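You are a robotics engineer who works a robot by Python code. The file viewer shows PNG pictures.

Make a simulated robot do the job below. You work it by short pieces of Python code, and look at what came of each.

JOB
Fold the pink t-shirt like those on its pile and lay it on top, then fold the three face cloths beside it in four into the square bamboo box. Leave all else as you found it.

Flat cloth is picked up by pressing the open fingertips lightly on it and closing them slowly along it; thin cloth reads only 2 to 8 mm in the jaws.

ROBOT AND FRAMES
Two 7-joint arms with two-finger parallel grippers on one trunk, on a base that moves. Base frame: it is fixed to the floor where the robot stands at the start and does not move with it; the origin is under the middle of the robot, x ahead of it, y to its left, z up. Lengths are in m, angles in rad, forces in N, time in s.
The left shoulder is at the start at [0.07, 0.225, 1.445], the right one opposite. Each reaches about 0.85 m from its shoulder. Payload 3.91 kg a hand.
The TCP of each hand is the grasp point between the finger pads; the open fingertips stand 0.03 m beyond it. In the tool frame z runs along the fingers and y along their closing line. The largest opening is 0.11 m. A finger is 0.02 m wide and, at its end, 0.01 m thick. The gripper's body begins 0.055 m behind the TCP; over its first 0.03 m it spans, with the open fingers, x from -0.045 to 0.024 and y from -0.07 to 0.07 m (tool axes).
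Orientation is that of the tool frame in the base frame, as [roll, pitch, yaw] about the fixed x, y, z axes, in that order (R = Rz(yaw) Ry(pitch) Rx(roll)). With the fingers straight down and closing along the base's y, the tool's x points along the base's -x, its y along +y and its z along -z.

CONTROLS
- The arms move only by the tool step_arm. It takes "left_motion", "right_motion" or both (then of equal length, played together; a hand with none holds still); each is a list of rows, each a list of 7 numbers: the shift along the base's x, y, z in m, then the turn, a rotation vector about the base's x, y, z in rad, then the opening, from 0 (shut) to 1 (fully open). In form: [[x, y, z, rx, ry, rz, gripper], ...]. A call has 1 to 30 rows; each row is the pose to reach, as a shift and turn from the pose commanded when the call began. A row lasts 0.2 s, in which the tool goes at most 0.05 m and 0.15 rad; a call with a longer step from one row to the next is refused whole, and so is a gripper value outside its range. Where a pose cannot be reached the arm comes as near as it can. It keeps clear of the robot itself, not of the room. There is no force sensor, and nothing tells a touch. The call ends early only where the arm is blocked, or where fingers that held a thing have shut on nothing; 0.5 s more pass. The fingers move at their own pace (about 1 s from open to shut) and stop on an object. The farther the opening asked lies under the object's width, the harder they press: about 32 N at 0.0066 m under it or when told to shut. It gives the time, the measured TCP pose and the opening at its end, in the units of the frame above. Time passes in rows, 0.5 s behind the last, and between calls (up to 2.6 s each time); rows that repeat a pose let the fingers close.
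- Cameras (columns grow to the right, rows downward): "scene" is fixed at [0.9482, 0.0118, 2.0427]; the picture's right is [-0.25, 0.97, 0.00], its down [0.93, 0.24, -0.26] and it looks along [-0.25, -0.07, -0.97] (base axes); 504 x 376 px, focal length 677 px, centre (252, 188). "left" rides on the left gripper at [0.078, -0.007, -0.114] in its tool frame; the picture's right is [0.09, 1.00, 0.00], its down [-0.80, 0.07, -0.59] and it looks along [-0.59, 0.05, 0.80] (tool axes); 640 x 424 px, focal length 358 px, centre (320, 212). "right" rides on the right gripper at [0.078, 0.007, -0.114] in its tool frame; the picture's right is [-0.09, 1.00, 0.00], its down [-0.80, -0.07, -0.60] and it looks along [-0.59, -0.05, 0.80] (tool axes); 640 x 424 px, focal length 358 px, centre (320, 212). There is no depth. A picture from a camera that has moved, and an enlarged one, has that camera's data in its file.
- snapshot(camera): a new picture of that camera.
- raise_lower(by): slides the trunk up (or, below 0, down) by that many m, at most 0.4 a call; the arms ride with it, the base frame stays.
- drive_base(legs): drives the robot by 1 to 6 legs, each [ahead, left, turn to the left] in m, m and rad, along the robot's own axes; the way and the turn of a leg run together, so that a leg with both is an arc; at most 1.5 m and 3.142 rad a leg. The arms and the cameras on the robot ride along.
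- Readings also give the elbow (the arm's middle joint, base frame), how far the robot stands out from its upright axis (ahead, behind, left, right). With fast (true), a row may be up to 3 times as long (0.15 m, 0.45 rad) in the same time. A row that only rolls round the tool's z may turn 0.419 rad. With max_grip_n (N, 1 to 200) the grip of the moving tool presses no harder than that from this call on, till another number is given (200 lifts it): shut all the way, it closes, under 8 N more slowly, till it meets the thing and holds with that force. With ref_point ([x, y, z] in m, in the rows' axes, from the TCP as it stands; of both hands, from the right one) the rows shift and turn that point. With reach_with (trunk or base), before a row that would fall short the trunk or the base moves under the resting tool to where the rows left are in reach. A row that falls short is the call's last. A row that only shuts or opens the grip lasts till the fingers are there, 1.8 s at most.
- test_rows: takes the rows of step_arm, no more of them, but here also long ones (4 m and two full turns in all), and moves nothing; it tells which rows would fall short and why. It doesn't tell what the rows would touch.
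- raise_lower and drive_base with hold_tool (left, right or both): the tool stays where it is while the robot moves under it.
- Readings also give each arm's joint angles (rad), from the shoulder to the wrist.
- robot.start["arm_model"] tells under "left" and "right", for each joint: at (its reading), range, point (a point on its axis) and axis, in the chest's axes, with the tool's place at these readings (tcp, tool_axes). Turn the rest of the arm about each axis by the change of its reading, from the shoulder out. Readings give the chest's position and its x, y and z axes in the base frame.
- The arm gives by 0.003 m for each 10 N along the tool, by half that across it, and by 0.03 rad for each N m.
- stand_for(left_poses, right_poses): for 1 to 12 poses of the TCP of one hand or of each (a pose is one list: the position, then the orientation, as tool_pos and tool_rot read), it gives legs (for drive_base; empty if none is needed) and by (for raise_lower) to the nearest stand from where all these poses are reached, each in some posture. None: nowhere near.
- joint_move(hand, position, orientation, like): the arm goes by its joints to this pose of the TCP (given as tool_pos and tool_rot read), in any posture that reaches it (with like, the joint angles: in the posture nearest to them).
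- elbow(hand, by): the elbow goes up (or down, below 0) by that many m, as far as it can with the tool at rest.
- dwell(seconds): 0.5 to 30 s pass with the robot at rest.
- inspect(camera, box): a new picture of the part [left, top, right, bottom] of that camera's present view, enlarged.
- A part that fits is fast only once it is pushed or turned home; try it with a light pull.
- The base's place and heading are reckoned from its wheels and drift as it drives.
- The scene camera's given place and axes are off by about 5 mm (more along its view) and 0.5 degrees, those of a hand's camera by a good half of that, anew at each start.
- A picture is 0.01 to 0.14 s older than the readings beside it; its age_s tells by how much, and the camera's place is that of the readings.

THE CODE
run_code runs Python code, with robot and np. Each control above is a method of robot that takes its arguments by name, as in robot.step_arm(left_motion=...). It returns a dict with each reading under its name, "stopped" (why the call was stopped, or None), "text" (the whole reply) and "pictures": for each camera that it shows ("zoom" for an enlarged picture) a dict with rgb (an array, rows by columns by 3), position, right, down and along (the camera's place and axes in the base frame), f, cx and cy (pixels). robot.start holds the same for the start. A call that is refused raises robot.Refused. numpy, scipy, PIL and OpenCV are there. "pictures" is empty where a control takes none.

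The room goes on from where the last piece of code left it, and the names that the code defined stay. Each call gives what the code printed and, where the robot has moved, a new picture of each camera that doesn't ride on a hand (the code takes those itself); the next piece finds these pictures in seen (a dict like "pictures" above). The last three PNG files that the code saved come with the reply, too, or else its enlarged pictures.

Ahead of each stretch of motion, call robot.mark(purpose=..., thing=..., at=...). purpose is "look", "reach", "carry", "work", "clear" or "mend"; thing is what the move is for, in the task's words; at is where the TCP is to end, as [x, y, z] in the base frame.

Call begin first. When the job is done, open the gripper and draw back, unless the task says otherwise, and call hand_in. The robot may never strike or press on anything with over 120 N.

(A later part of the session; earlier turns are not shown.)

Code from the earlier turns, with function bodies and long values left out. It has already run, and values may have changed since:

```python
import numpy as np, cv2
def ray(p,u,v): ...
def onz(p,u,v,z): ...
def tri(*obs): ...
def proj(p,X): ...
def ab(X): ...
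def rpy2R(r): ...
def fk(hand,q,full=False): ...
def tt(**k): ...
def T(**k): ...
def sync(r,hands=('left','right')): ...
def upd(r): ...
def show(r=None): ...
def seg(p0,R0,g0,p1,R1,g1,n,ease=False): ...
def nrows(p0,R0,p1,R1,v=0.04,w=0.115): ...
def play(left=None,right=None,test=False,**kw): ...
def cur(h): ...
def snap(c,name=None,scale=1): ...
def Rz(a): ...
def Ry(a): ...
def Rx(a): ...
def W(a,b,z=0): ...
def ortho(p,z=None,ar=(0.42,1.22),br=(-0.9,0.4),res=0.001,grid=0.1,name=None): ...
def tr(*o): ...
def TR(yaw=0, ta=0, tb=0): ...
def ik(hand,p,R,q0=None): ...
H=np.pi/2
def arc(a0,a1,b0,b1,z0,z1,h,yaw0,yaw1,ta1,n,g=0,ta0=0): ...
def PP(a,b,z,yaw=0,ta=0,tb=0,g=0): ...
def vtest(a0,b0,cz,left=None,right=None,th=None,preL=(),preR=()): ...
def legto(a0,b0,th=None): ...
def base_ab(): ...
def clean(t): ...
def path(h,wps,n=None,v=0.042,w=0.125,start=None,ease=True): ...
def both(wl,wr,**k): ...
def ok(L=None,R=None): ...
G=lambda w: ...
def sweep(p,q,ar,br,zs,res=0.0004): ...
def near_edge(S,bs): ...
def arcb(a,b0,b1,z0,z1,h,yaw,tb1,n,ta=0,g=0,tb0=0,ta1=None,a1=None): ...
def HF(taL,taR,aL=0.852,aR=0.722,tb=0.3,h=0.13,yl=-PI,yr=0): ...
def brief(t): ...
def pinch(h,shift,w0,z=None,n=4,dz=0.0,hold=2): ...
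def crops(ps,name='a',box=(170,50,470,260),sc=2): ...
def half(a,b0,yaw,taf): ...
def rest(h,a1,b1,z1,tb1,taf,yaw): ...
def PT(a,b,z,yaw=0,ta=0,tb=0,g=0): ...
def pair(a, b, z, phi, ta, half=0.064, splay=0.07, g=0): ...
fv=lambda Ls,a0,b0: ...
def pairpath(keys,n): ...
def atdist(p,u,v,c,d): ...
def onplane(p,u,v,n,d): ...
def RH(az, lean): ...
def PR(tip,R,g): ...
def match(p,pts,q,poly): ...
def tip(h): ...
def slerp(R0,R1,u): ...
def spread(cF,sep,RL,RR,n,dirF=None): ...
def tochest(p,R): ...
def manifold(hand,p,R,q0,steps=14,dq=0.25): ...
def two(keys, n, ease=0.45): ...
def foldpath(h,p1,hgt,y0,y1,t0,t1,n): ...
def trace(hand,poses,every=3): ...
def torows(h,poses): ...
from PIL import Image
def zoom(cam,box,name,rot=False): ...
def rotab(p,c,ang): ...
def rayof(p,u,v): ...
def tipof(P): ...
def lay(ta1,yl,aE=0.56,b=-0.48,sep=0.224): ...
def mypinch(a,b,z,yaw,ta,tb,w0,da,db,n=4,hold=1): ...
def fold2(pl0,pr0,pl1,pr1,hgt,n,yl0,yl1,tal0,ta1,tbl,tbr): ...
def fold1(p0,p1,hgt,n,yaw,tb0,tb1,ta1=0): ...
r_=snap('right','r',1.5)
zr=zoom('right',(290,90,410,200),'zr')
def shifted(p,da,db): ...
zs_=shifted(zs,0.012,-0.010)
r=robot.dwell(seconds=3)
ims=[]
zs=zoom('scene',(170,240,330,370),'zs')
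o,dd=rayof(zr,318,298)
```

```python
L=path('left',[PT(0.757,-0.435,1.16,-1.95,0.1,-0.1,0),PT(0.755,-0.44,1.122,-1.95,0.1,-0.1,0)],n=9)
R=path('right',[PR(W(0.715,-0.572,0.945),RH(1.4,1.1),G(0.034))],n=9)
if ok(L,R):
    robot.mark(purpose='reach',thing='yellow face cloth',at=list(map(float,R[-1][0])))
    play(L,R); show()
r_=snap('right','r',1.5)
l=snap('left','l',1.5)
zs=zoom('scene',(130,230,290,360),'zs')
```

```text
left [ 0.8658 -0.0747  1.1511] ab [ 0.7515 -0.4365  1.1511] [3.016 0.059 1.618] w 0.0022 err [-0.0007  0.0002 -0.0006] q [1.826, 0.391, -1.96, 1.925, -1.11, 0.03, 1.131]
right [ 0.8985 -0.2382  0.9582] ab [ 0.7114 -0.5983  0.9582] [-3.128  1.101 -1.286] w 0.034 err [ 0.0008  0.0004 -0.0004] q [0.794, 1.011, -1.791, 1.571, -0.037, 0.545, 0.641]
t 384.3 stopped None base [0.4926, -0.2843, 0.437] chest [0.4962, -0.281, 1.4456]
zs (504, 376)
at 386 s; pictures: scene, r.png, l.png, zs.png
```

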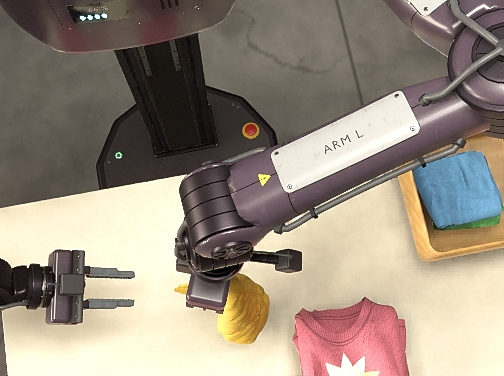

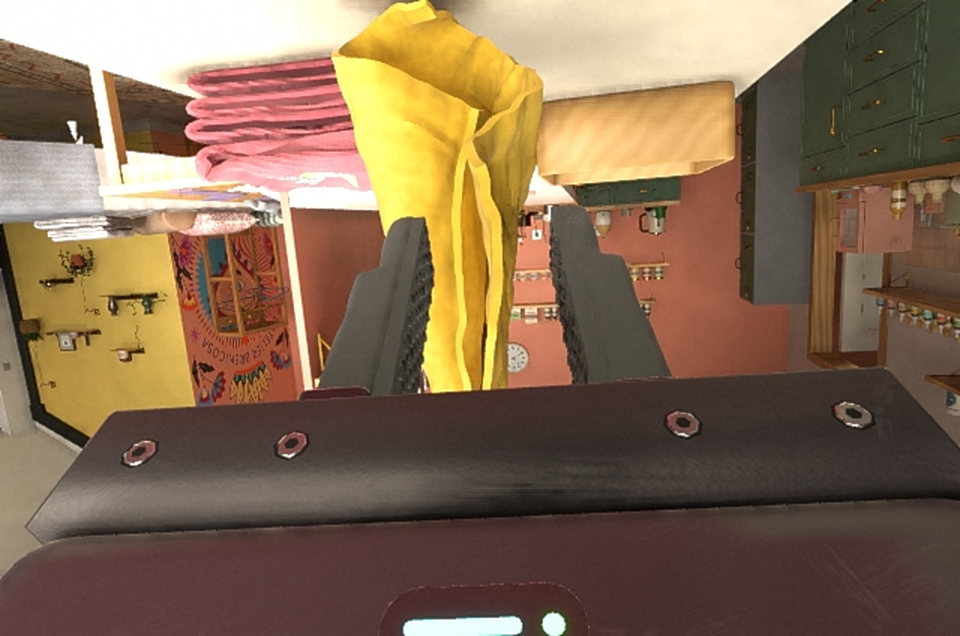

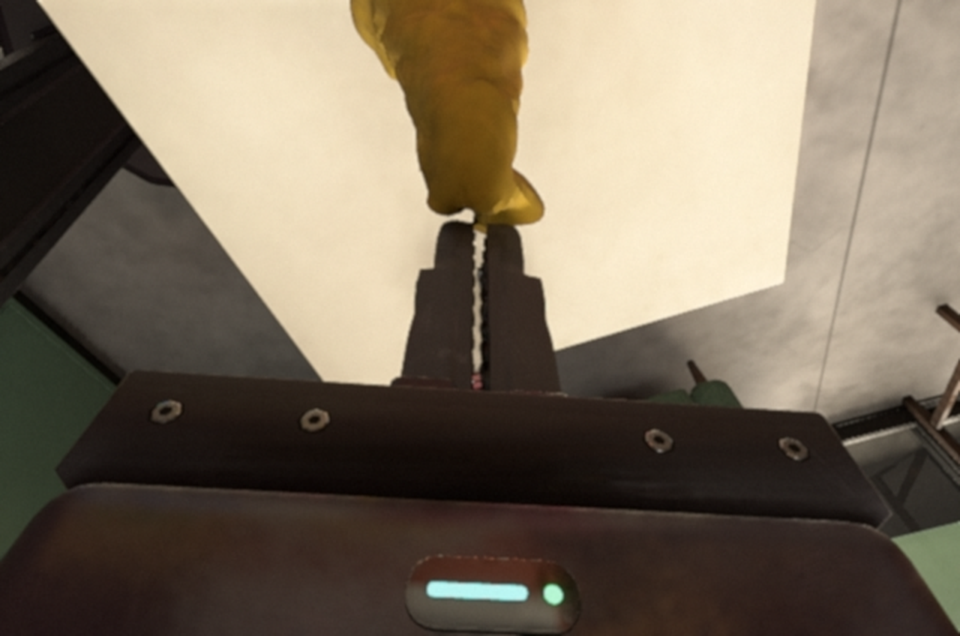

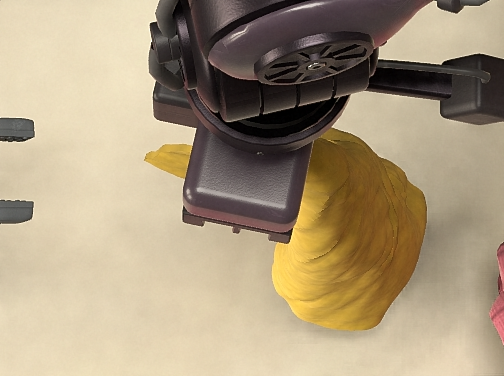

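```python
zr=zoom('right',(260,50,390,190),'zr')
zs=zoom('scene',(110,255,200,320),'zs')
```

```text
zr (640, 424)
zs (504, 376)
at 386 s; pictures: zr.png, zs.png
```

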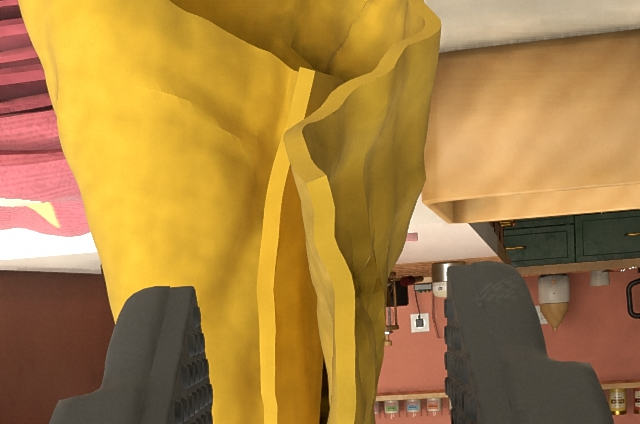

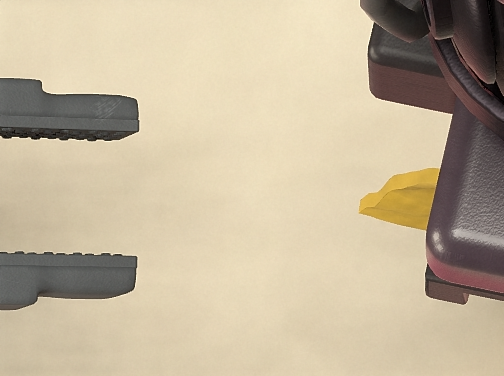

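```python
cr=cur('right'); tp=tip('right')
ft=ab(tp+cr[1]@np.array([0.0,0,0]))
ft2=ab(tp+cr[1]@np.array([-0.008,0,0]))
o1=ft2-ab(onz(zs,137.5,193.5,ft2[2])); print(ft,ft2,'offset',o1)
zs_=shifted(zs,o1[0],o1[1])
# right-camera lateral bias from its own fingertips
o,dd=rayof(zr,(197+448)/2,(287+264)/2); X=o+dd*np.dot(tp+cr[1]@np.array([0.008,0,0])-o,dd); print('right cam sees tips at',ab(X))
print('B'); B_=tr((zr,317,180),(zs_,360,207))
print('bottom edge'); tr((zr,292,135),(zs_,430,226))
for uv in [(360,207),(430,226),(435,172),(395,178)]: print(uv,ab(onz(zs_,*uv,B_[2])))
```

```text
[ 0.715 -0.572  0.945] [ 0.7156 -0.5684  0.9521] offset [ 0.0138 -0.0135  0.    ]
right cam sees tips at [ 0.7106 -0.5749  0.9362]
B
[ 0.7247 -0.5094  0.9152] [0.0015 0.0015]
bottom edge
[ 0.7328 -0.4909  0.9032] [0.0012 0.0012]
(360, 207) [ 0.7261 -0.5097  0.9152]
(430, 226) [ 0.7354 -0.4902  0.9152]
(435, 172) [ 0.72   -0.4862  0.9152]
(395, 178) [ 0.7196 -0.4982  0.9152]
at 386 s; pictures: none, as the robot has not moved
```

```python
az=1.38; d=np.array([np.cos(az),np.sin(az),0])
g=np.array([0.7255,-0.5095,0.918])+0.024*d
R=path('right',[PR(W(*(g-0.04*d+[0,0,0.01])),RH(az,1.1),G(0.032)),PR(W(*g),RH(az,1.1),G(0.03))],n=6)
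R+=[PR(W(*g),RH(az,1.1),0)]
if ok(None,R):
    robot.mark(purpose='reach',thing='yellow face cloth',at=list(map(float,R[-1][0])))
    play(None,R); show()
r_=snap('right','r',1.5)
zs=zoom('scene',(130,245,250,335),'zs')
print(np.linalg.norm(tip('left')-tip('right')))
```

```text
left [ 0.8654 -0.0747  1.1514] ab [ 0.7511 -0.4363  1.1514] [3.016 0.059 1.618] w 0.0022 err [-0.0011  0.0002 -0.0003] q [1.827, 0.391, -1.958, 1.927, -1.112, 0.033, 1.133]
right [ 0.8746 -0.1543  0.9316] ab [ 0.7255 -0.5122  0.9316] [ 3.14   1.105 -1.325] w 0.0027 err [ 0.0005  0.0002 -0.    ] q [0.756, 0.777, -1.777, 1.466, 0.012, 0.408, 0.696]
t 388.6 stopped None base [0.4926, -0.2843, 0.437] chest [0.4959, -0.2806, 1.4446]
zs (504, 376)
0.21059084786751797
at 389 s; pictures: scene, r.png, zs.png
```

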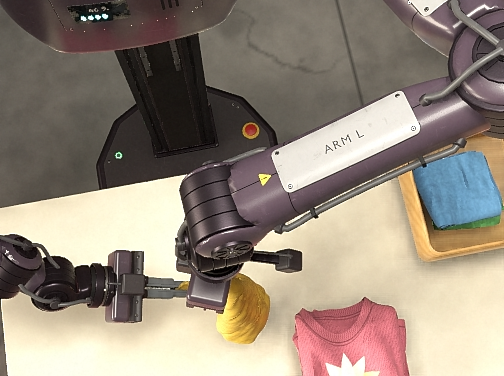

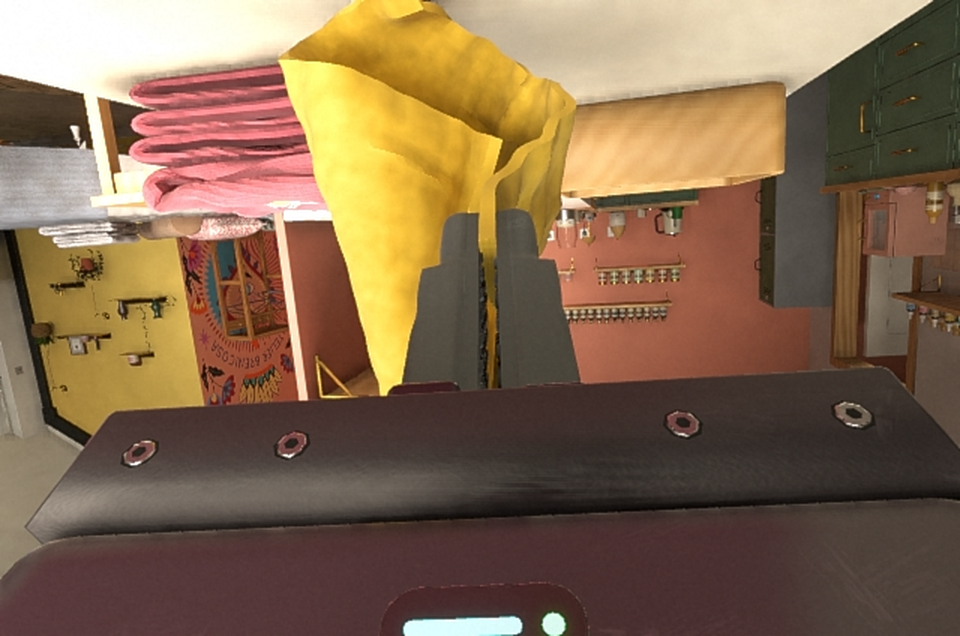

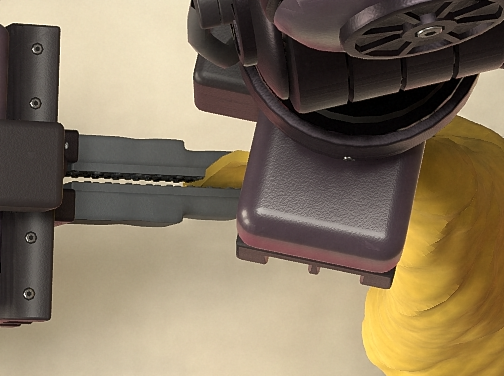

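```python
RL=TR(-H,0.1,-0.12); RR=TR(H,0.1,0.1)
L,R=spread(W(0.795,-0.48,1.10),0.206,RL,RR,14)
for a_,b_ in zip(L,R): print(tipof(a_),tipof(b_),round(np.linalg.norm(tipof(a_)-tipof(b_)),3))
if ok(L,R):
    robot.mark(purpose='work',thing='yellow face cloth',at=list(map(float,R[-1][0])))
    play(L,R); show()
zs=zoom('scene',(90,250,330,376),'zs')
l=snap('left','l',1.5)
r_=snap('right','r',1.5)
```

```text
[ 0.757  -0.4351  1.1231] [ 0.7326 -0.4923  0.9238] 0.209
[ 0.7595 -0.4289  1.124 ] [ 0.736  -0.5004  0.9318] 0.206
[ 0.7624 -0.422   1.1246] [ 0.7401 -0.5096  0.942 ] 0.204
[ 0.7657 -0.4148  1.1247] [ 0.7448 -0.5194  0.9541] 0.201
[ 0.7691 -0.4077  1.124 ] [ 0.75   -0.5293  0.9679] 0.199
[ 0.7726 -0.401   1.1228] [ 0.7555 -0.539   0.983 ] 0.197
[ 0.7762 -0.3949  1.1209] [ 0.7613 -0.5481  0.9991] 0.196
[ 0.7797 -0.3896  1.1185] [ 0.7671 -0.5564  1.0157] 0.196
[ 0.7831 -0.3852  1.1156] [ 0.7729 -0.5638  1.0325] 0.197
[ 0.7862 -0.3817  1.1123] [ 0.7784 -0.57    1.049 ] 0.199
[ 0.789  -0.3793  1.1089] [ 0.7836 -0.575   1.0645] 0.201
[ 0.7914 -0.3778  1.1055] [ 0.7882 -0.5788  1.0786] 0.203
[ 0.7935 -0.3771  1.1025] [ 0.792  -0.5814  1.0907] 0.205
[ 0.795 -0.377  1.1  ] [ 0.795 -0.583  1.1  ] 0.206
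left [0.8747 0.0002 1.1295] ab [ 0.7914 -0.3725  1.1295] [3.042 0.131 2.   ] w 0.0022 err [-0.0009  0.0006 -0.0001] q [1.766, 0.579, -1.995, 1.862, -1.065, 0.009, 1.265]
right [ 0.9665 -0.1913  1.1304] ab [ 0.7929 -0.5849  1.1304] [-3.042  0.103 -1.119] w 0.0027 err [0.0003 0.0014 0.0007] q [1.588, 0.686, -1.765, 1.85, -1.255, -0.091, 1.141]
t 392.2 stopped None base [0.4926, -0.2843, 0.437] chest [0.4964, -0.2792, 1.4462]
zs (504, 376)
at 394 s; pictures: scene, zs.png, l.png, r.png
```

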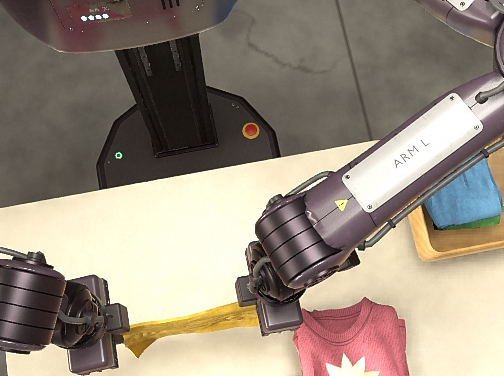

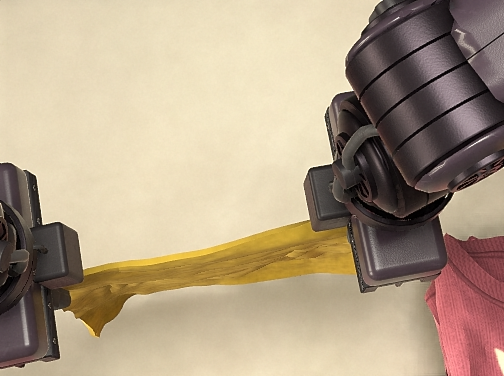

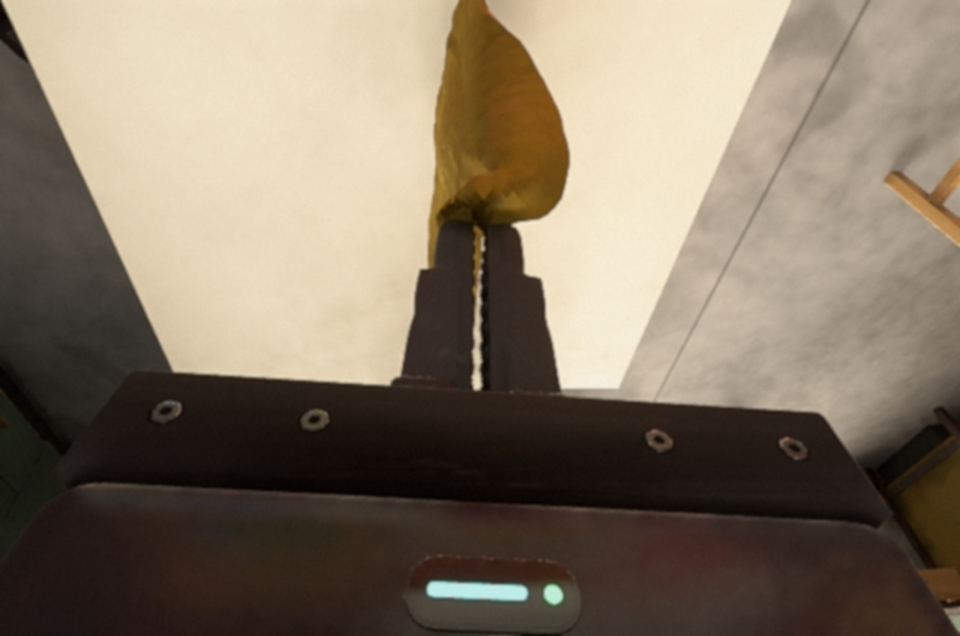

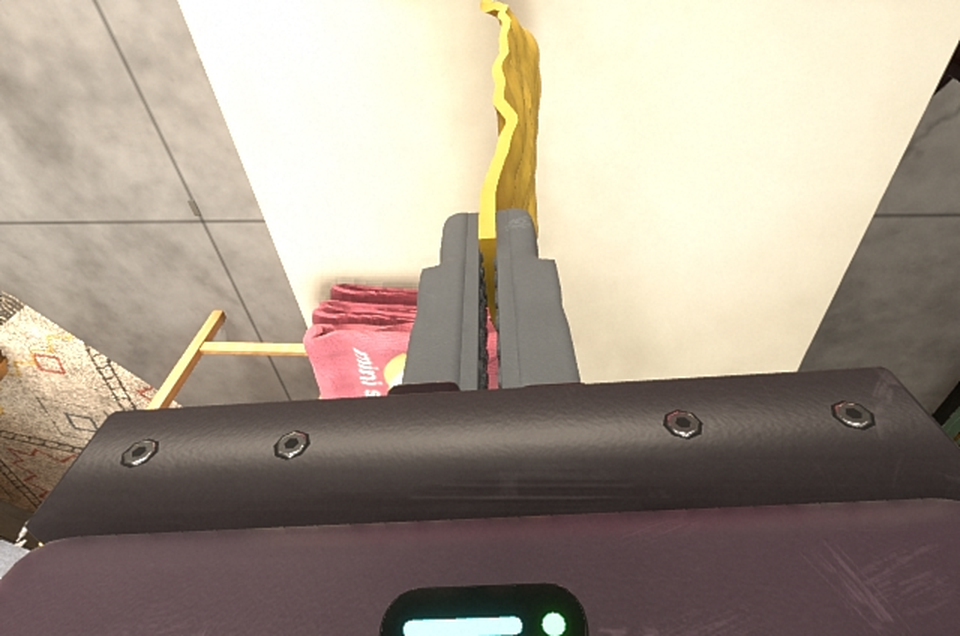

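```python
b=-0.48; sep=0.208
ks=[(0.79,1.035,0.12,-1.35),(0.65,0.89,0.35,-1.05),(0.565,0.819,0.5,-0.95)]
wl=[PT(a,b+sep/2,z,y,ta,-0.1,0) for a,z,ta,y in ks]
wr=[PT(a,b-sep/2,z,H,ta,0.1,0) for a,z,ta,y in ks]
L,R=both(wl,wr,v=0.03)
print(len(L),brief(play(L,R,test=True)))
if ok(L,R):
    robot.mark(purpose='work',thing='yellow face cloth',at=list(map(float,R[-1][0])))
    play(L,R); show()
zs=zoom('scene',(60,160,300,350),'zs')
l=snap('left','l',1.5)
r_=snap('right','r',1.5)
```

```text
14 OK
left [ 0.6554 -0.1024  0.8455] ab [ 0.5493 -0.3719  0.8455] [2.775 0.358 2.536] w 0.0022 err [-0.0017  0.0004  0.0003] q [0.805, 0.466, -2.477, 1.745, 0.504, -1.089, 0.942]
right [ 0.7477 -0.2965  0.8459] ab [ 0.5501 -0.5868  0.8459] [-2.644  0.085 -1.079] w 0.0027 err [-0.0006 -0.0001  0.0007] q [0.73, 0.602, -2.405, 1.765, 0.62, -1.0, 0.113]
t 397.9 stopped None base [0.4926, -0.2843, 0.437] chest [0.4936, -0.2809, 1.4449]
zs (504, 376)
at 398 s; pictures: scene, zs.png, l.png, r.png
```

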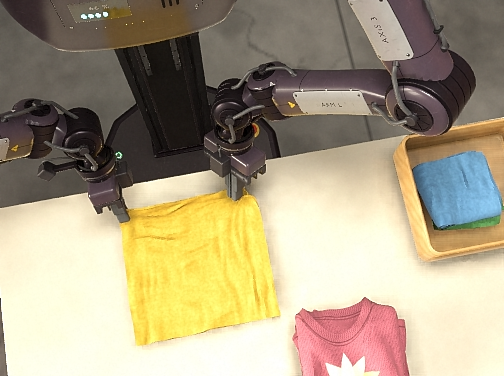

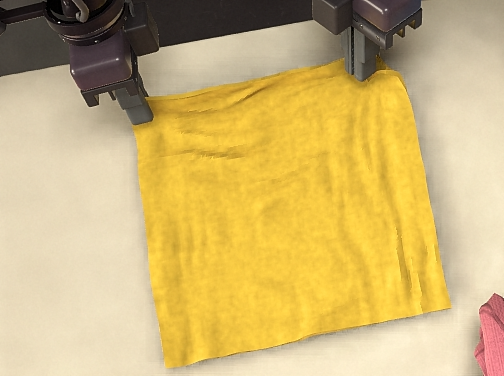

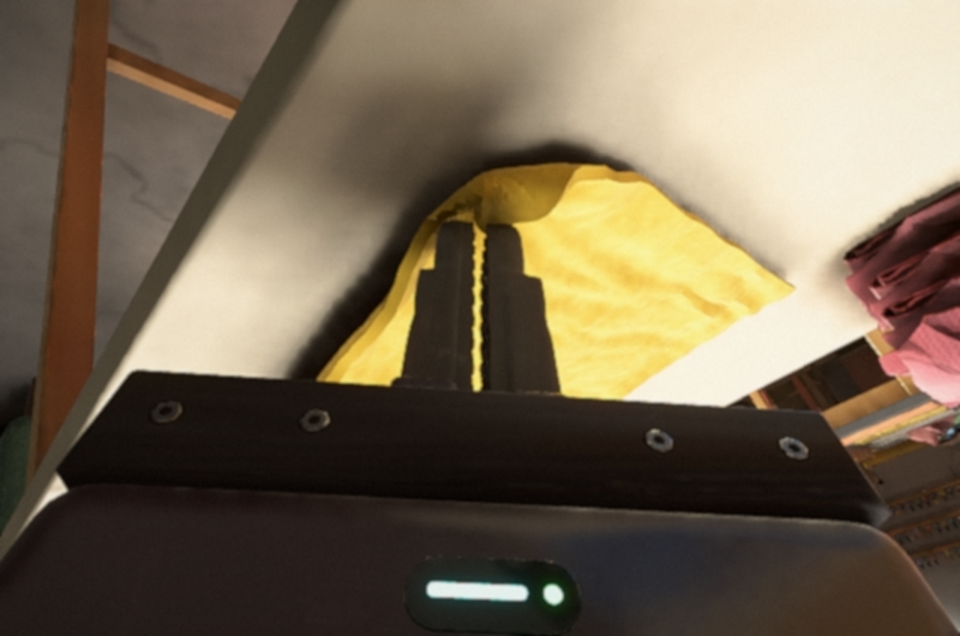

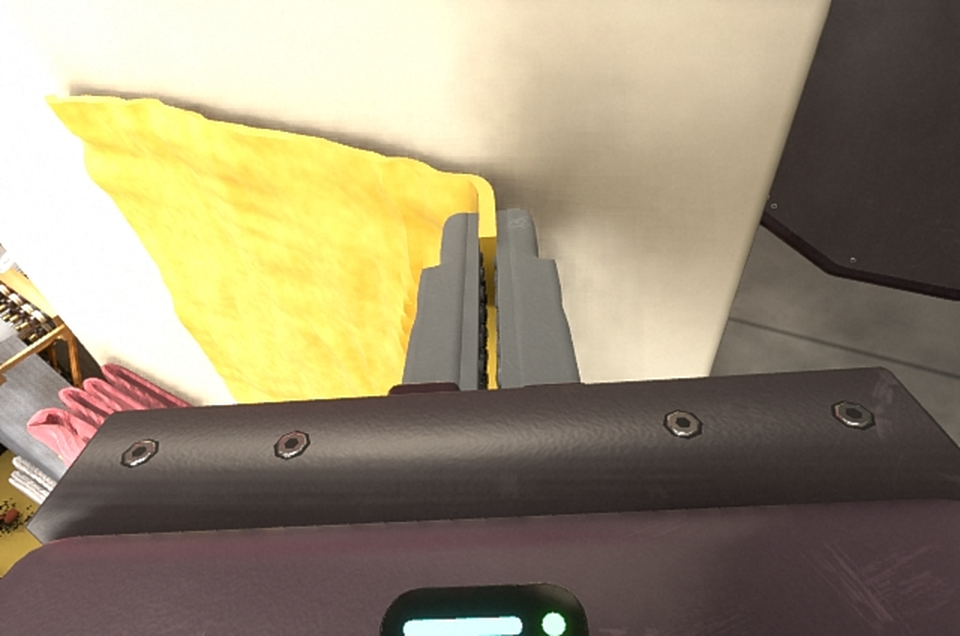

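```python
off=np.array([0.014,-0.0125,0])
for uv in [(451,309),(167,367),(415,120),(135,140),(250,80)]: print(uv,ab(onz(zs,*uv,0.804))+off)
print('pile',ab(onz(zs,481,310,0.88))+off,ab(onz(zs,495,293,0.88))+off,ab(onz(zs,477,360,0.82))+off)
print('l far',ab(onz(l,793/1.5,288/1.5,0.804)),'pile',ab(onz(l,846/1.5,258/1.5,0.805)))
print('r far',ab(onz(r_,48/1.5,98/1.5,0.805)))
zl=zoom('left',(240,80,440,200),'zl')
```

```text
(451, 309) [ 0.7913 -0.3375  0.804 ]
(167, 367) [ 0.7951 -0.5991  0.804 ]
(415, 120) [ 0.6122 -0.3368  0.804 ]
(135, 140) [ 0.583  -0.5997  0.804 ]
(250, 80) [ 0.5452 -0.4842  0.804 ]
pile [ 0.8021 -0.3166  0.88  ] [ 0.7902 -0.3019  0.88  ] [ 0.8406 -0.3242  0.82  ]
l far [ 0.8075 -0.343   0.804 ] pile [ 0.8075 -0.312   0.805 ]
r far [ 0.8053 -0.5987  0.805 ]
zl (640, 424)
at 398 s; pictures: zl.png
```

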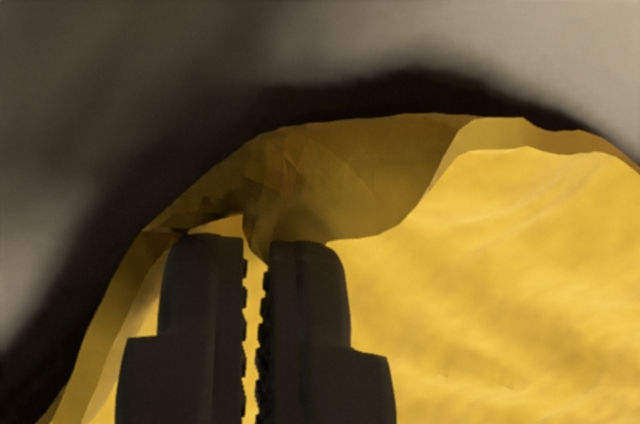

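```python
gL=G(0.028)
L0=path('left',[PT(0.539,-0.353,0.817,-0.95,0.5,-0.2,0)],n=3); R0=path('right',[PT(0.554,-0.586,0.819,H,0.5,0.1,0)],n=3)
L0+=[(L0[-1][0],L0[-1][1],gL)]; R0+=[(R0[-1][0],R0[-1][1],gL)]
wl=[PT(0.52,-0.342,0.831,-0.95,0.5,-0.2,gL),PT(0.525,-0.34,0.872,-1.05,0.4,-0.1,gL),PT(0.65,-0.35,0.90,-1.4,0.15,0.05,G(0.03)),PT(0.772,-0.362,0.865,-H,0.03,0.12,G(0.03))]
wr=[PT(0.53,-0.592,0.832,H,0.5,0.1,gL),PT(0.53,-0.60,0.872,H,0.4,0.1,gL),PT(0.65,-0.605,0.90,H,0.15,0.1,G(0.03)),PT(0.772,-0.603,0.865,H,0.0,0.08,G(0.03))]
L=L0+path('left',wl,n=14,start=L0[-1]); R=R0+path('right',wr,n=14,start=R0[-1])
if ok(L,R):
    robot.mark(purpose='reach',thing='yellow face cloth',at=list(map(float,R[-1][0])))
    play(L,R); show()
zs=zoom('scene',(60,160,300,350),'zs')
l=snap('left','l',1.5)
r_=snap('right','r',1.5)
```

```text
left [ 0.8526 -0.0015  0.8948] ab [ 0.7707 -0.3646  0.8948] [ 3.115 -0.115  2.012] w 0.0283 err [-0.0008  0.0007  0.    ] q [0.761, 0.33, -1.279, 1.171, -1.246, -0.782, 0.63]
right [ 0.9566 -0.2187  0.895 ] ab [ 0.7722 -0.6054  0.895 ] [ 3.14   0.084 -1.127] w 0.0307 err [0.0002 0.0001 0.0001] q [0.792, 0.546, -1.346, 1.292, -1.093, -0.48, 0.517]
t 402.4 stopped None base [0.4926, -0.2843, 0.437] chest [0.4969, -0.2796, 1.4455]
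zs (504, 376)
at 402 s; pictures: scene, zs.png, l.png, r.png
```

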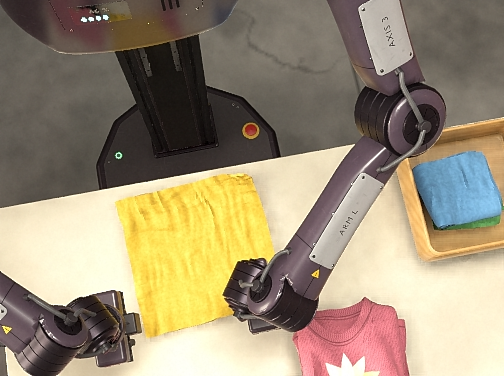

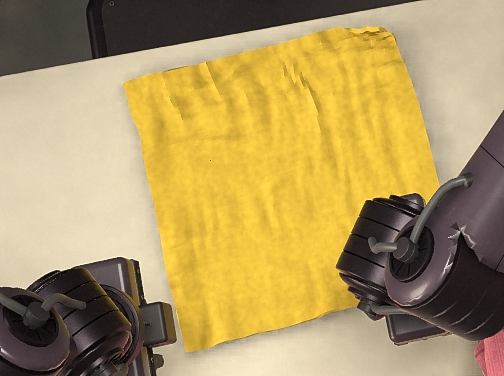

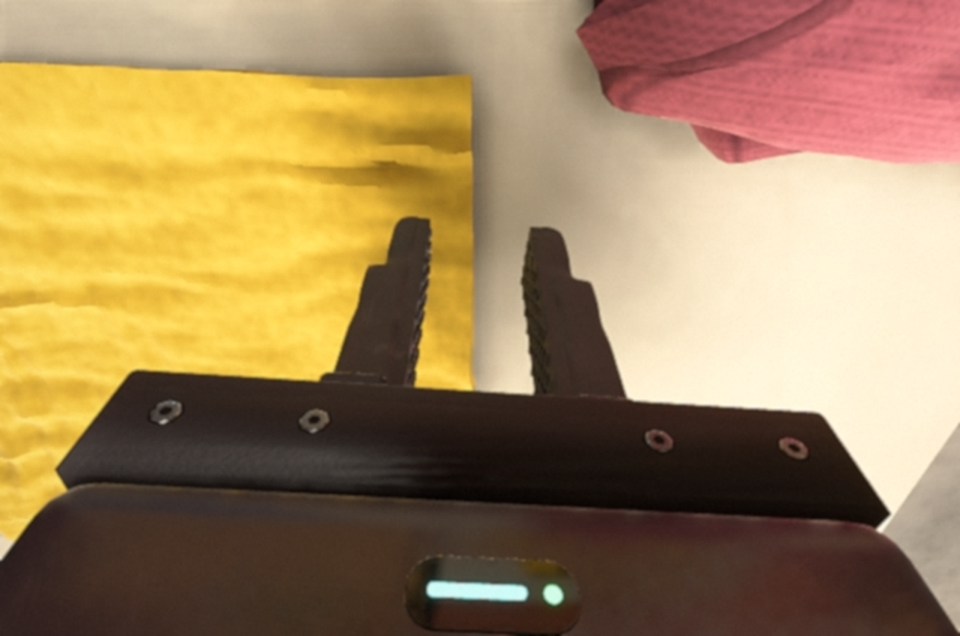

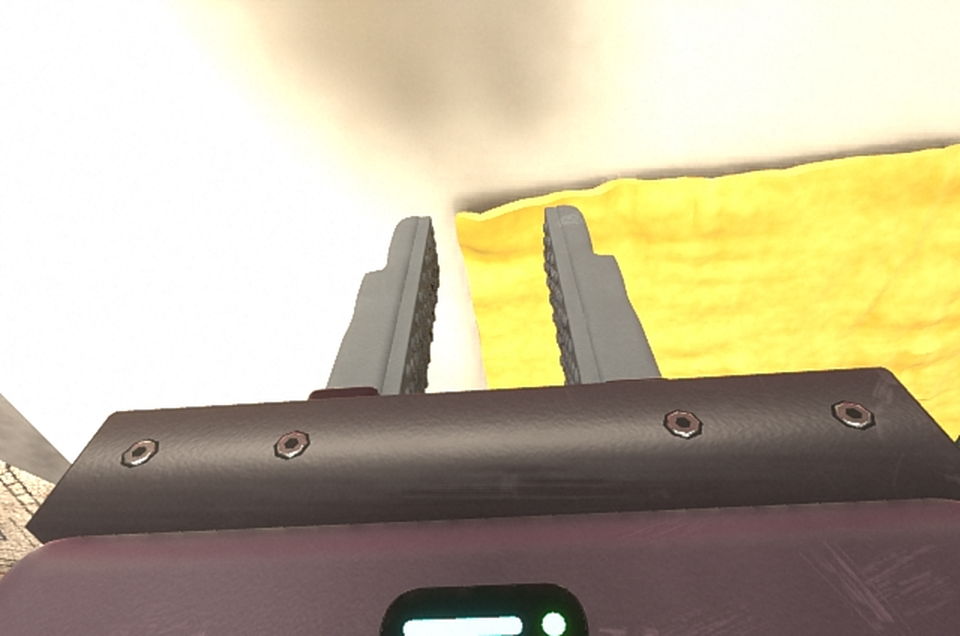

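```python
for uv in [(185,352),(123,84),(393,35),(370,27),(250,52),(355,303),(440,180)]: print(uv,ab(onz(zs,*uv,0.804))+off)
print('l far',ab(onz(l,470/1.5,75/1.5,0.804)),ab(onz(l,472/1.5,380/1.5,0.804)),ab(onz(l,10/1.5,63/1.5,0.804)))
for z in (0.804,0.81): print('r far',ab(onz(r_,455/1.5,215/1.5,z)),ab(onz(r_,485/1.5,385/1.5,z)),ab(onz(r_,700/1.5,178/1.5,z)))
print('pile',ab(onz(l,577/1.5,33/1.5,0.875)),ab(onz(l,605/1.5,95/1.5,0.875)))
zs2=zoom('scene',(215,160,275,205),'zs2')
```

```text
(185, 352) [ 0.7849 -0.5812  0.804 ]
(123, 84) [ 0.527  -0.6037  0.804 ]
(393, 35) [ 0.5262 -0.342   0.804 ]
(370, 27) [ 0.5143 -0.3623  0.804 ]
(250, 52) [ 0.5178 -0.4799  0.804 ]
(355, 303) [ 0.77   -0.4225  0.804 ]
(440, 180) [ 0.6728 -0.3246  0.804 ]
l far [ 0.7668 -0.3216  0.804 ] [ 0.7781 -0.4582  0.804 ] [ 0.6062 -0.3307  0.804 ]
r far [ 0.7838 -0.5777  0.804 ] [ 0.7798 -0.4704  0.804 ] [ 0.6842 -0.5855  0.804 ]
r far [ 0.7832 -0.5812  0.81  ] [ 0.7793 -0.4771  0.81  ] [ 0.6866 -0.5888  0.81  ]
pile [ 0.7892 -0.3036  0.875 ] [ 0.7986 -0.3165  0.875 ]
zs2 (504, 376)
at 402 s; pictures: zs2.png
```

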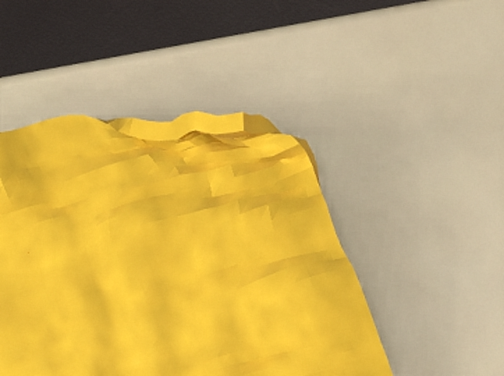

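```python
w0=0.030; rot=0.08; u_=np.array([np.cos(rot),np.sin(rot)])
pl=np.array([0.756,-0.335]); pr=np.array([0.774,-0.5695])
L=path('left',[PT(pl[0]+0.002,pl[1]-0.004,0.828,-H+rot,0,0.15,G(w0)),PT(pl[0],pl[1],0.802,-H+rot,0,0.15,G(w0))],n=6)
R=path('right',[PT(pr[0],pr[1]-0.004,0.828,H+rot,0,0.05,G(w0)),PT(pr[0],pr[1],0.801,H+rot,0,0.03,G(w0))],n=6)
L+=mypinch(pl[0],pl[1],0.802,-H+rot,0,0.15,w0,*(-0.011*u_),hold=2)
R+=mypinch(pr[0],pr[1],0.801,H+rot,0,0.03,w0,*(-0.011*u_),hold=2)
if ok(L,R):
    robot.mark(purpose='reach',thing='yellow face cloth',at=list(map(float,R[-1][0])))
    play(L,R); show()
zl=zoom('left',(220,60,420,200),'zl')
zr=zoom('right',(220,60,420,200),'zr')
```

```text
left [0.8186 0.01   0.8337] ab [ 0.7448 -0.3397  0.8337] [ 3.129 -0.141  2.091] w 0.0039 err [-0.0004  0.0005  0.002 ] q [0.681, 0.33, -1.335, 1.054, -1.058, -0.763, 0.553]
right [ 0.9341 -0.1906  0.8333] ab [ 0.7639 -0.5704  0.8333] [-3.135  0.033 -1.044] w 0.004 err [0.0004 0.0011 0.0023] q [0.757, 0.351, -1.442, 1.037, -0.949, -0.504, 0.367]
t 404.9 stopped None base [0.4927, -0.2842, 0.437] chest [0.4947, -0.2798, 1.4455]
zl (640, 424)
zr (640, 424)
at 405 s; pictures: scene, zl.png, zr.png
```

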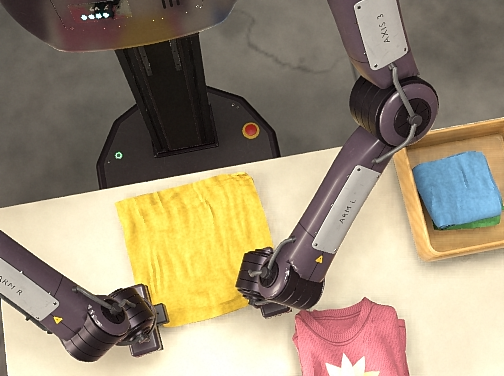

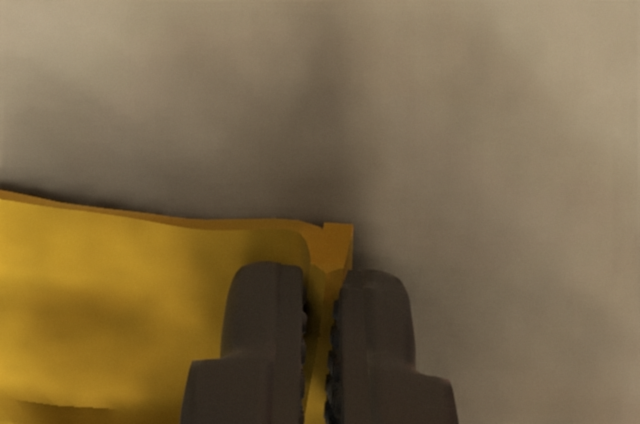

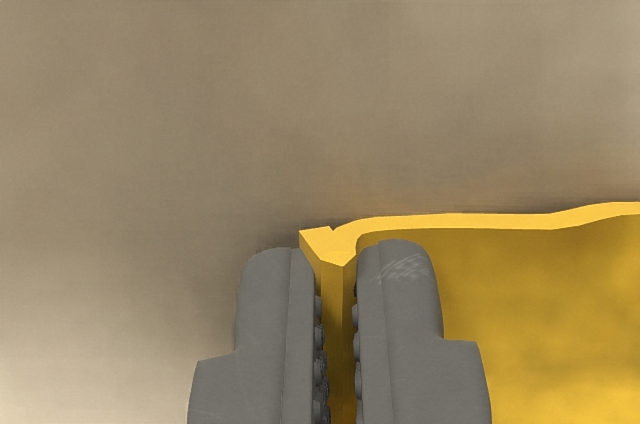

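```python
def fold2b(pl0,pr0,pl1,pr1,hgt,n):
    L=[];R=[]
    for i in range(1,n+1):
        s_=i/n; ph=np.pi*s_
        f=0.75*(1-np.cos(ph))/2+0.25*s_
        up=hgt*np.sin(ph)**0.9 if i<n else 0
        pl=np.array(pl0)+(np.array(pl1)-pl0)*f; pr=np.array(pr0)+(np.array(pr1)-pr0)*f
        L.append(PT(pl[0],pl[1],pl[2]+up,-H+rot,0.5*s_,0.15-0.15*max(0,(s_-0.25)/0.75),0))
        R.append(PT(pr[0],pr[1],pr[2]+up,H+rot,0.5*s_,0.03,0))
    return L,R
L,R=fold2b((0.745,-0.336,0.802),(0.763,-0.5704,0.801),(0.538,-0.353,0.818),(0.553,-0.589,0.818),0.084,16)
if ok(L,R):
    robot.mark(purpose='work',thing='yellow face cloth',at=list(map(float,R[-1][0])))
    play(L,R); show()
zs=zoom('scene',(60,150,300,330),'zs')
l=snap('left','l',1.5)
r_=snap('right','r',1.5)
```

```text
left [ 0.6224 -0.0958  0.8446] ab [ 0.5223 -0.3519  0.8446] [2.651 0.038 2.077] w 0.0037 err [-0.0017  0.0005  0.0003] q [0.805, 0.417, -2.546, 1.759, 0.466, -1.23, 0.506]
right [ 0.7379 -0.3044  0.8451] ab [ 0.5379 -0.5898  0.8451] [-2.646 -0.012 -1.037] w 0.004 err [-0.0007 -0.0002  0.0008] q [0.698, 0.572, -2.409, 1.754, 0.653, -1.089, 0.009]
t 409.1 stopped None base [0.4926, -0.2843, 0.437] chest [0.4931, -0.281, 1.4459]
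zs (504, 376)
at 409 s; pictures: scene, zs.png, l.png, r.png
```

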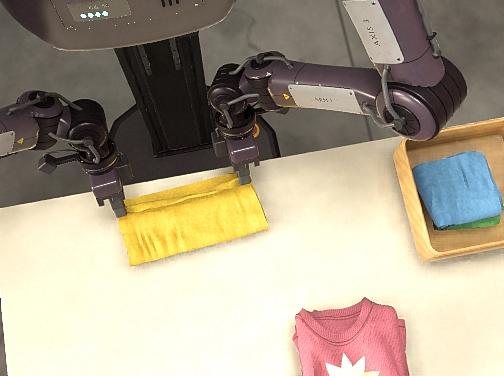

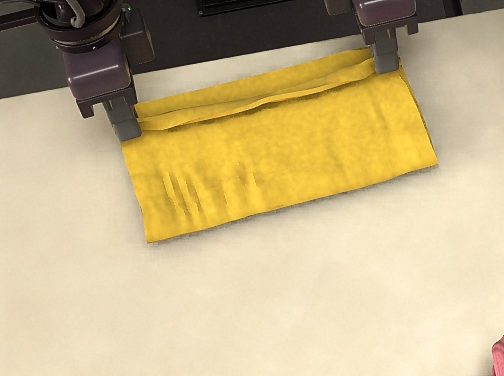

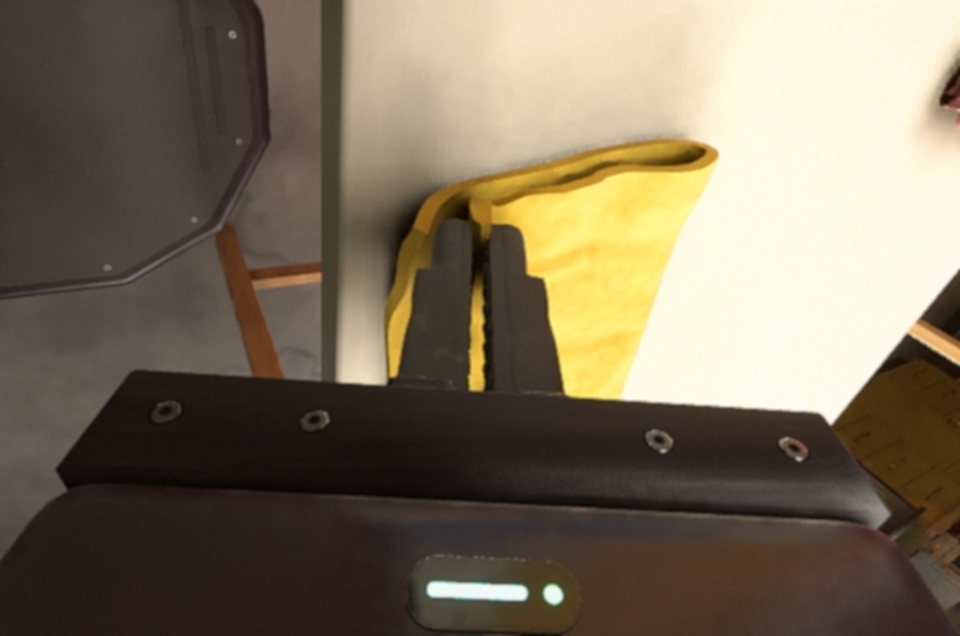

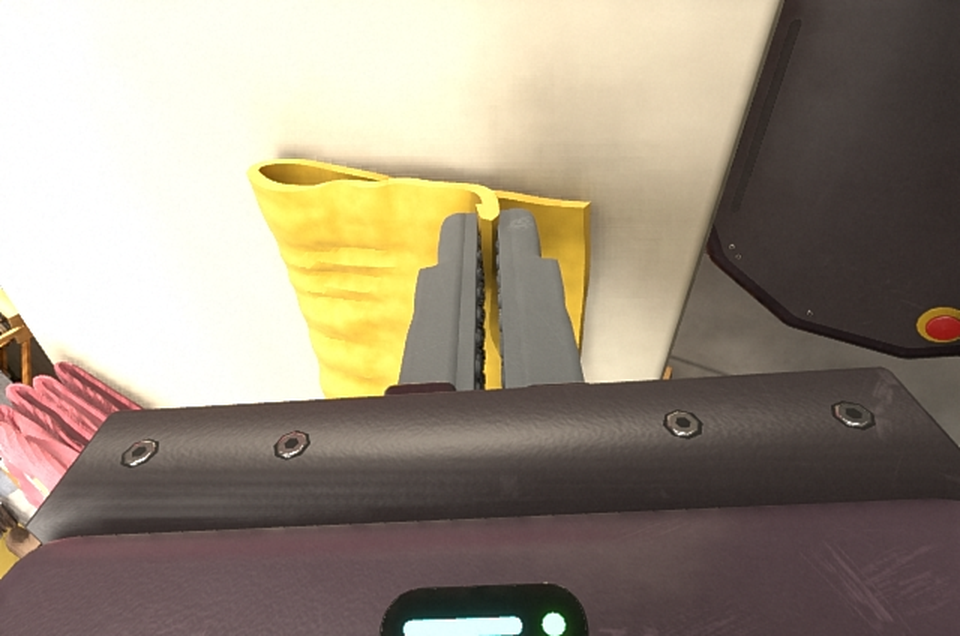

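```python
gL=G(0.03); Y2=-np.pi+rot
cl=cur('left'); cr=cur('right')
L0=[(cl[0],cl[1],gL)]; R0=[(cr[0],cr[1],gL)]
wl=[PT(0.518,-0.348,0.833,-H+rot,0.5,0,gL),PT(0.52,-0.338,0.868,-1.75,0.35,-0.02,gL),PT(0.565,-0.34,0.885,-2.55,0.1,-0.05,G(0.034)),PT(0.585,-0.347,0.875,Y2,0.0,-0.06,G(0.034))]
wr=[PT(0.533,-0.596,0.832,H+rot,0.5,0.03,gL),PT(0.533,-0.63,0.87,H+rot,0.4,0.1,gL),PT(0.58,-0.73,0.93,H,0.2,0.25,gL),PT(0.64,-0.79,0.97,H,0.1,0.4,gL)]
L=L0+path('left',wl,n=15,start=L0[-1]); R=R0+path('right',wr,n=15,start=R0[-1])
if ok(L,R):
    robot.mark(purpose='reach',thing='yellow face cloth',at=list(map(float,L[-1][0])))
    play(L,R); show()
zs=zoom('scene',(60,150,300,330),'zs')
l=snap('left','l',1.5)
ortho(l,0.807,(0.48,0.72),(-0.62,-0.28),0.0005,0.05,'ol')
```

```text
left [ 0.6755 -0.0628  0.905 ] ab [ 0.5844 -0.3446  0.905 ] [3.086 0.012 0.52 ] w 0.0329 err [-0.0008  0.0003  0.0001] q [0.862, 0.719, -1.826, 1.88, -0.911, -0.674, -0.52]
right [ 0.9179 -0.4534  0.9971] ab [ 0.6372 -0.8013  0.9971] [-3.033  0.398 -1.082] w 0.03 err [-0.0002  0.0004 -0.0004] q [1.028, 1.552, -1.787, 1.95, -0.649, 0.091, 0.251]
t 413.7 stopped None base [0.4926, -0.2843, 0.437] chest [0.4946, -0.2819, 1.4463]
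zs (504, 376)
at 414 s; pictures: scene, zs.png, l.png, ol.png
```

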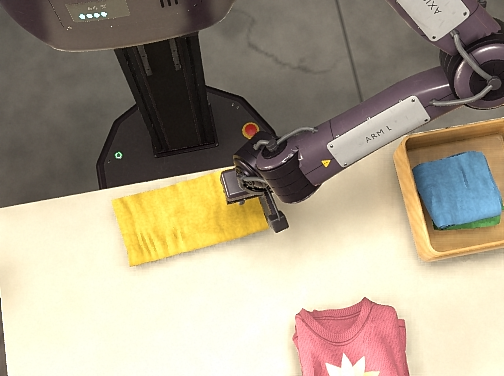

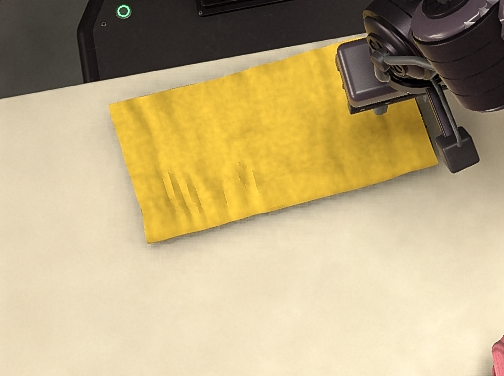

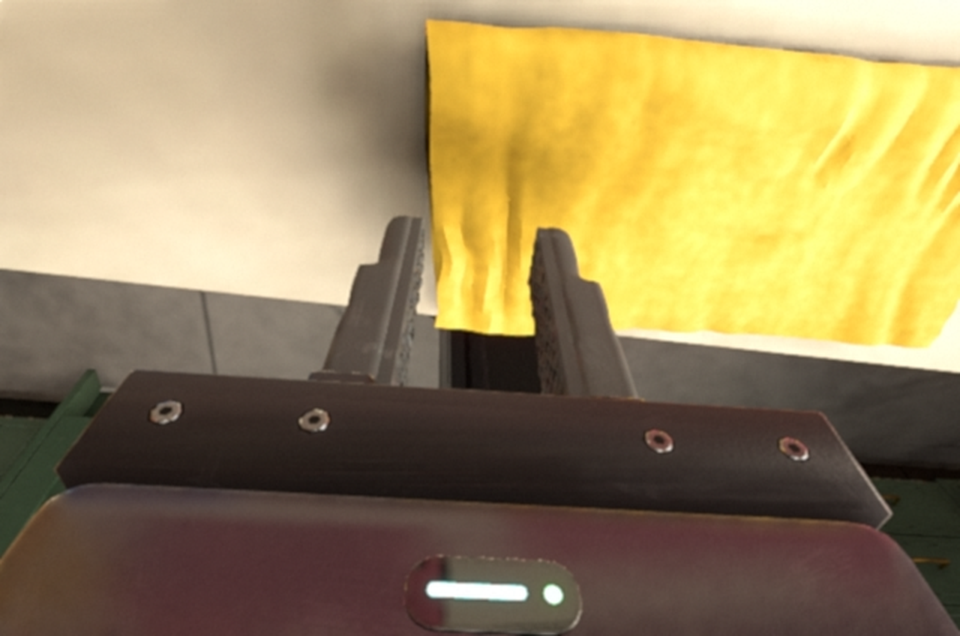

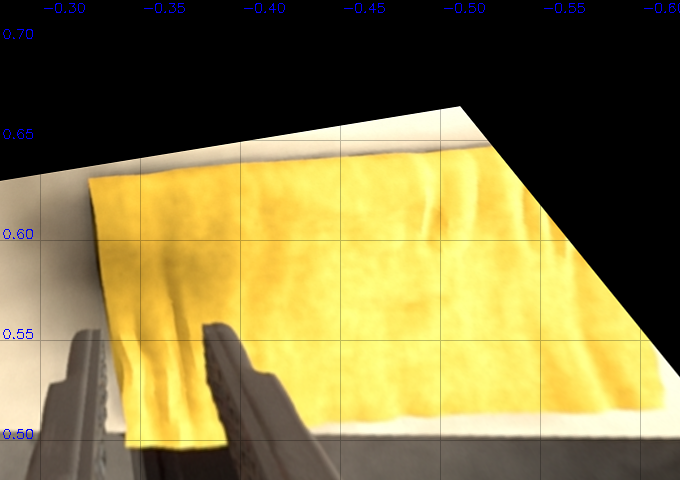

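```python
for uv in [(109,103),(147,243),(128,172),(437,165)]: print(uv,ab(onz(zs,*uv,0.807))+off)
w0=0.034; v_=np.array([-np.sin(rot),np.cos(rot)])
pc=np.array([0.570,-0.3455])
L=path('left',[PT(pc[0]+0.002,pc[1],0.83,Y2,0,-0.02,G(w0)),PT(pc[0],pc[1],0.8022,Y2,0,0,G(w0))],n=5)
L+=mypinch(pc[0],pc[1],0.8022,Y2,0,0,w0,*(-0.013*v_),hold=2)
for tb1,ta1 in [(0.4,0.1),(0.3,0.1),(0.25,0.1),(0.2,0.1),(0.15,0.1)]:
    F=fold1((0.571,-0.3585,0.8022),(0.585,-0.566,0.826),0.098,18,Y2,0,tb1,ta1)
    X=path('left',[PT(0.587,-0.592,0.845,Y2,ta1,tb1-0.1,G(0.03))],n=2,start=F[-1])
    print(tb1,ta1,brief(play(L[4:5]+F+X,None,test=True)))
robot.mark(purpose='reach',thing='yellow face cloth',at=list(map(float,L[-1][0])))
play(L,None); show()
zl=zoom('left',(200,40,440,220),'zl')
```

```text
(109, 103) [ 0.5206 -0.6085  0.807 ]
(147, 243) [ 0.6526 -0.5921  0.807 ]
(128, 172) [ 0.5866 -0.6001  0.807 ]
(437, 165) [ 0.6306 -0.3286  0.807 ]
0.4 0.1 L:17, 18, 19, 20, 21 the arm would meet the 0.007
0.3 0.1 L:19, 20, 21 the arm would meet the 0.022
0.25 0.1 L:19, 20, 21 the arm would meet the 0.011
0.2 0.1 OK
0.15 0.1 OK
left [ 0.6684 -0.0805  0.8349] ab [ 0.5704 -0.3576  0.8349] [-3.14   0.003  0.517] w 0.009 err [-0.0009  0.0005  0.0027] q [0.77, 0.553, -1.901, 1.634, -0.78, -0.703, -0.592]
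right [ 0.9175 -0.4532  0.9972] ab [ 0.637  -0.8009  0.9972] [-3.033  0.398 -1.08 ] w 0.03 err [-0.0006  0.0006 -0.0003] q [1.03, 1.553, -1.785, 1.953, -0.653, 0.091, 0.251]
t 416.0 stopped None base [0.4926, -0.2843, 0.437] chest [0.4938, -0.2821, 1.4452]
zl (640, 424)
at 416 s; pictures: scene, zl.png
```

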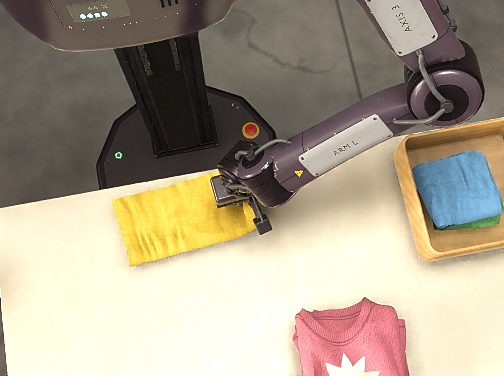

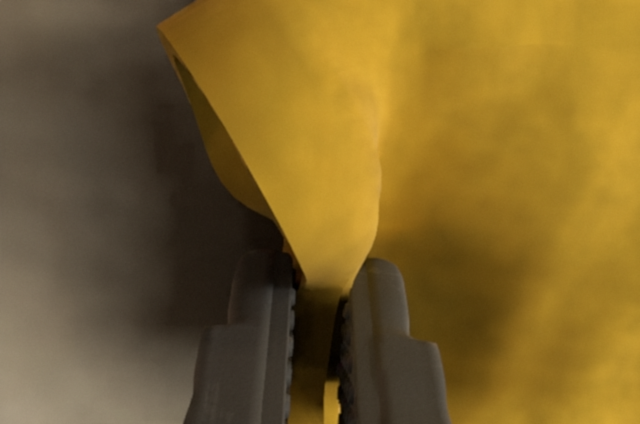

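```python
F=fold1((0.571,-0.3585,0.8022),(0.586,-0.565,0.826),0.10,18,Y2,0,0.2,0.1)
if ok(F,None):
    robot.mark(purpose='work',thing='yellow face cloth',at=list(map(float,F[-1][0])))
    play(F,None); show()
zs=zoom('scene',(60,150,240,300),'zs')
l=snap('left','l',1.5)
zr=zoom('right',(305,115,485,235),'zr')
```

```text
left [ 0.7706 -0.2677  0.855 ] ab [ 0.5831 -0.5705  0.855 ] [-2.951 -0.108  0.517] w 0.0092 err [-0.0002  0.0004 -0.0003] q [0.267, -0.094, -1.267, 1.127, -0.585, -1.435, -1.234]
right [ 0.9181 -0.4537  0.9974] ab [ 0.6373 -0.8016  0.9974] [-3.033  0.398 -1.08 ] w 0.03 err [ 0.      0.0001 -0.0001] q [1.031, 1.553, -1.784, 1.957, -0.654, 0.087, 0.257]
t 421.7 stopped None base [0.4926, -0.2843, 0.437] chest [0.4953, -0.2843, 1.4453]
zs (504, 376)
zr (640, 424)
at 422 s; pictures: scene, zs.png, l.png, zr.png
```

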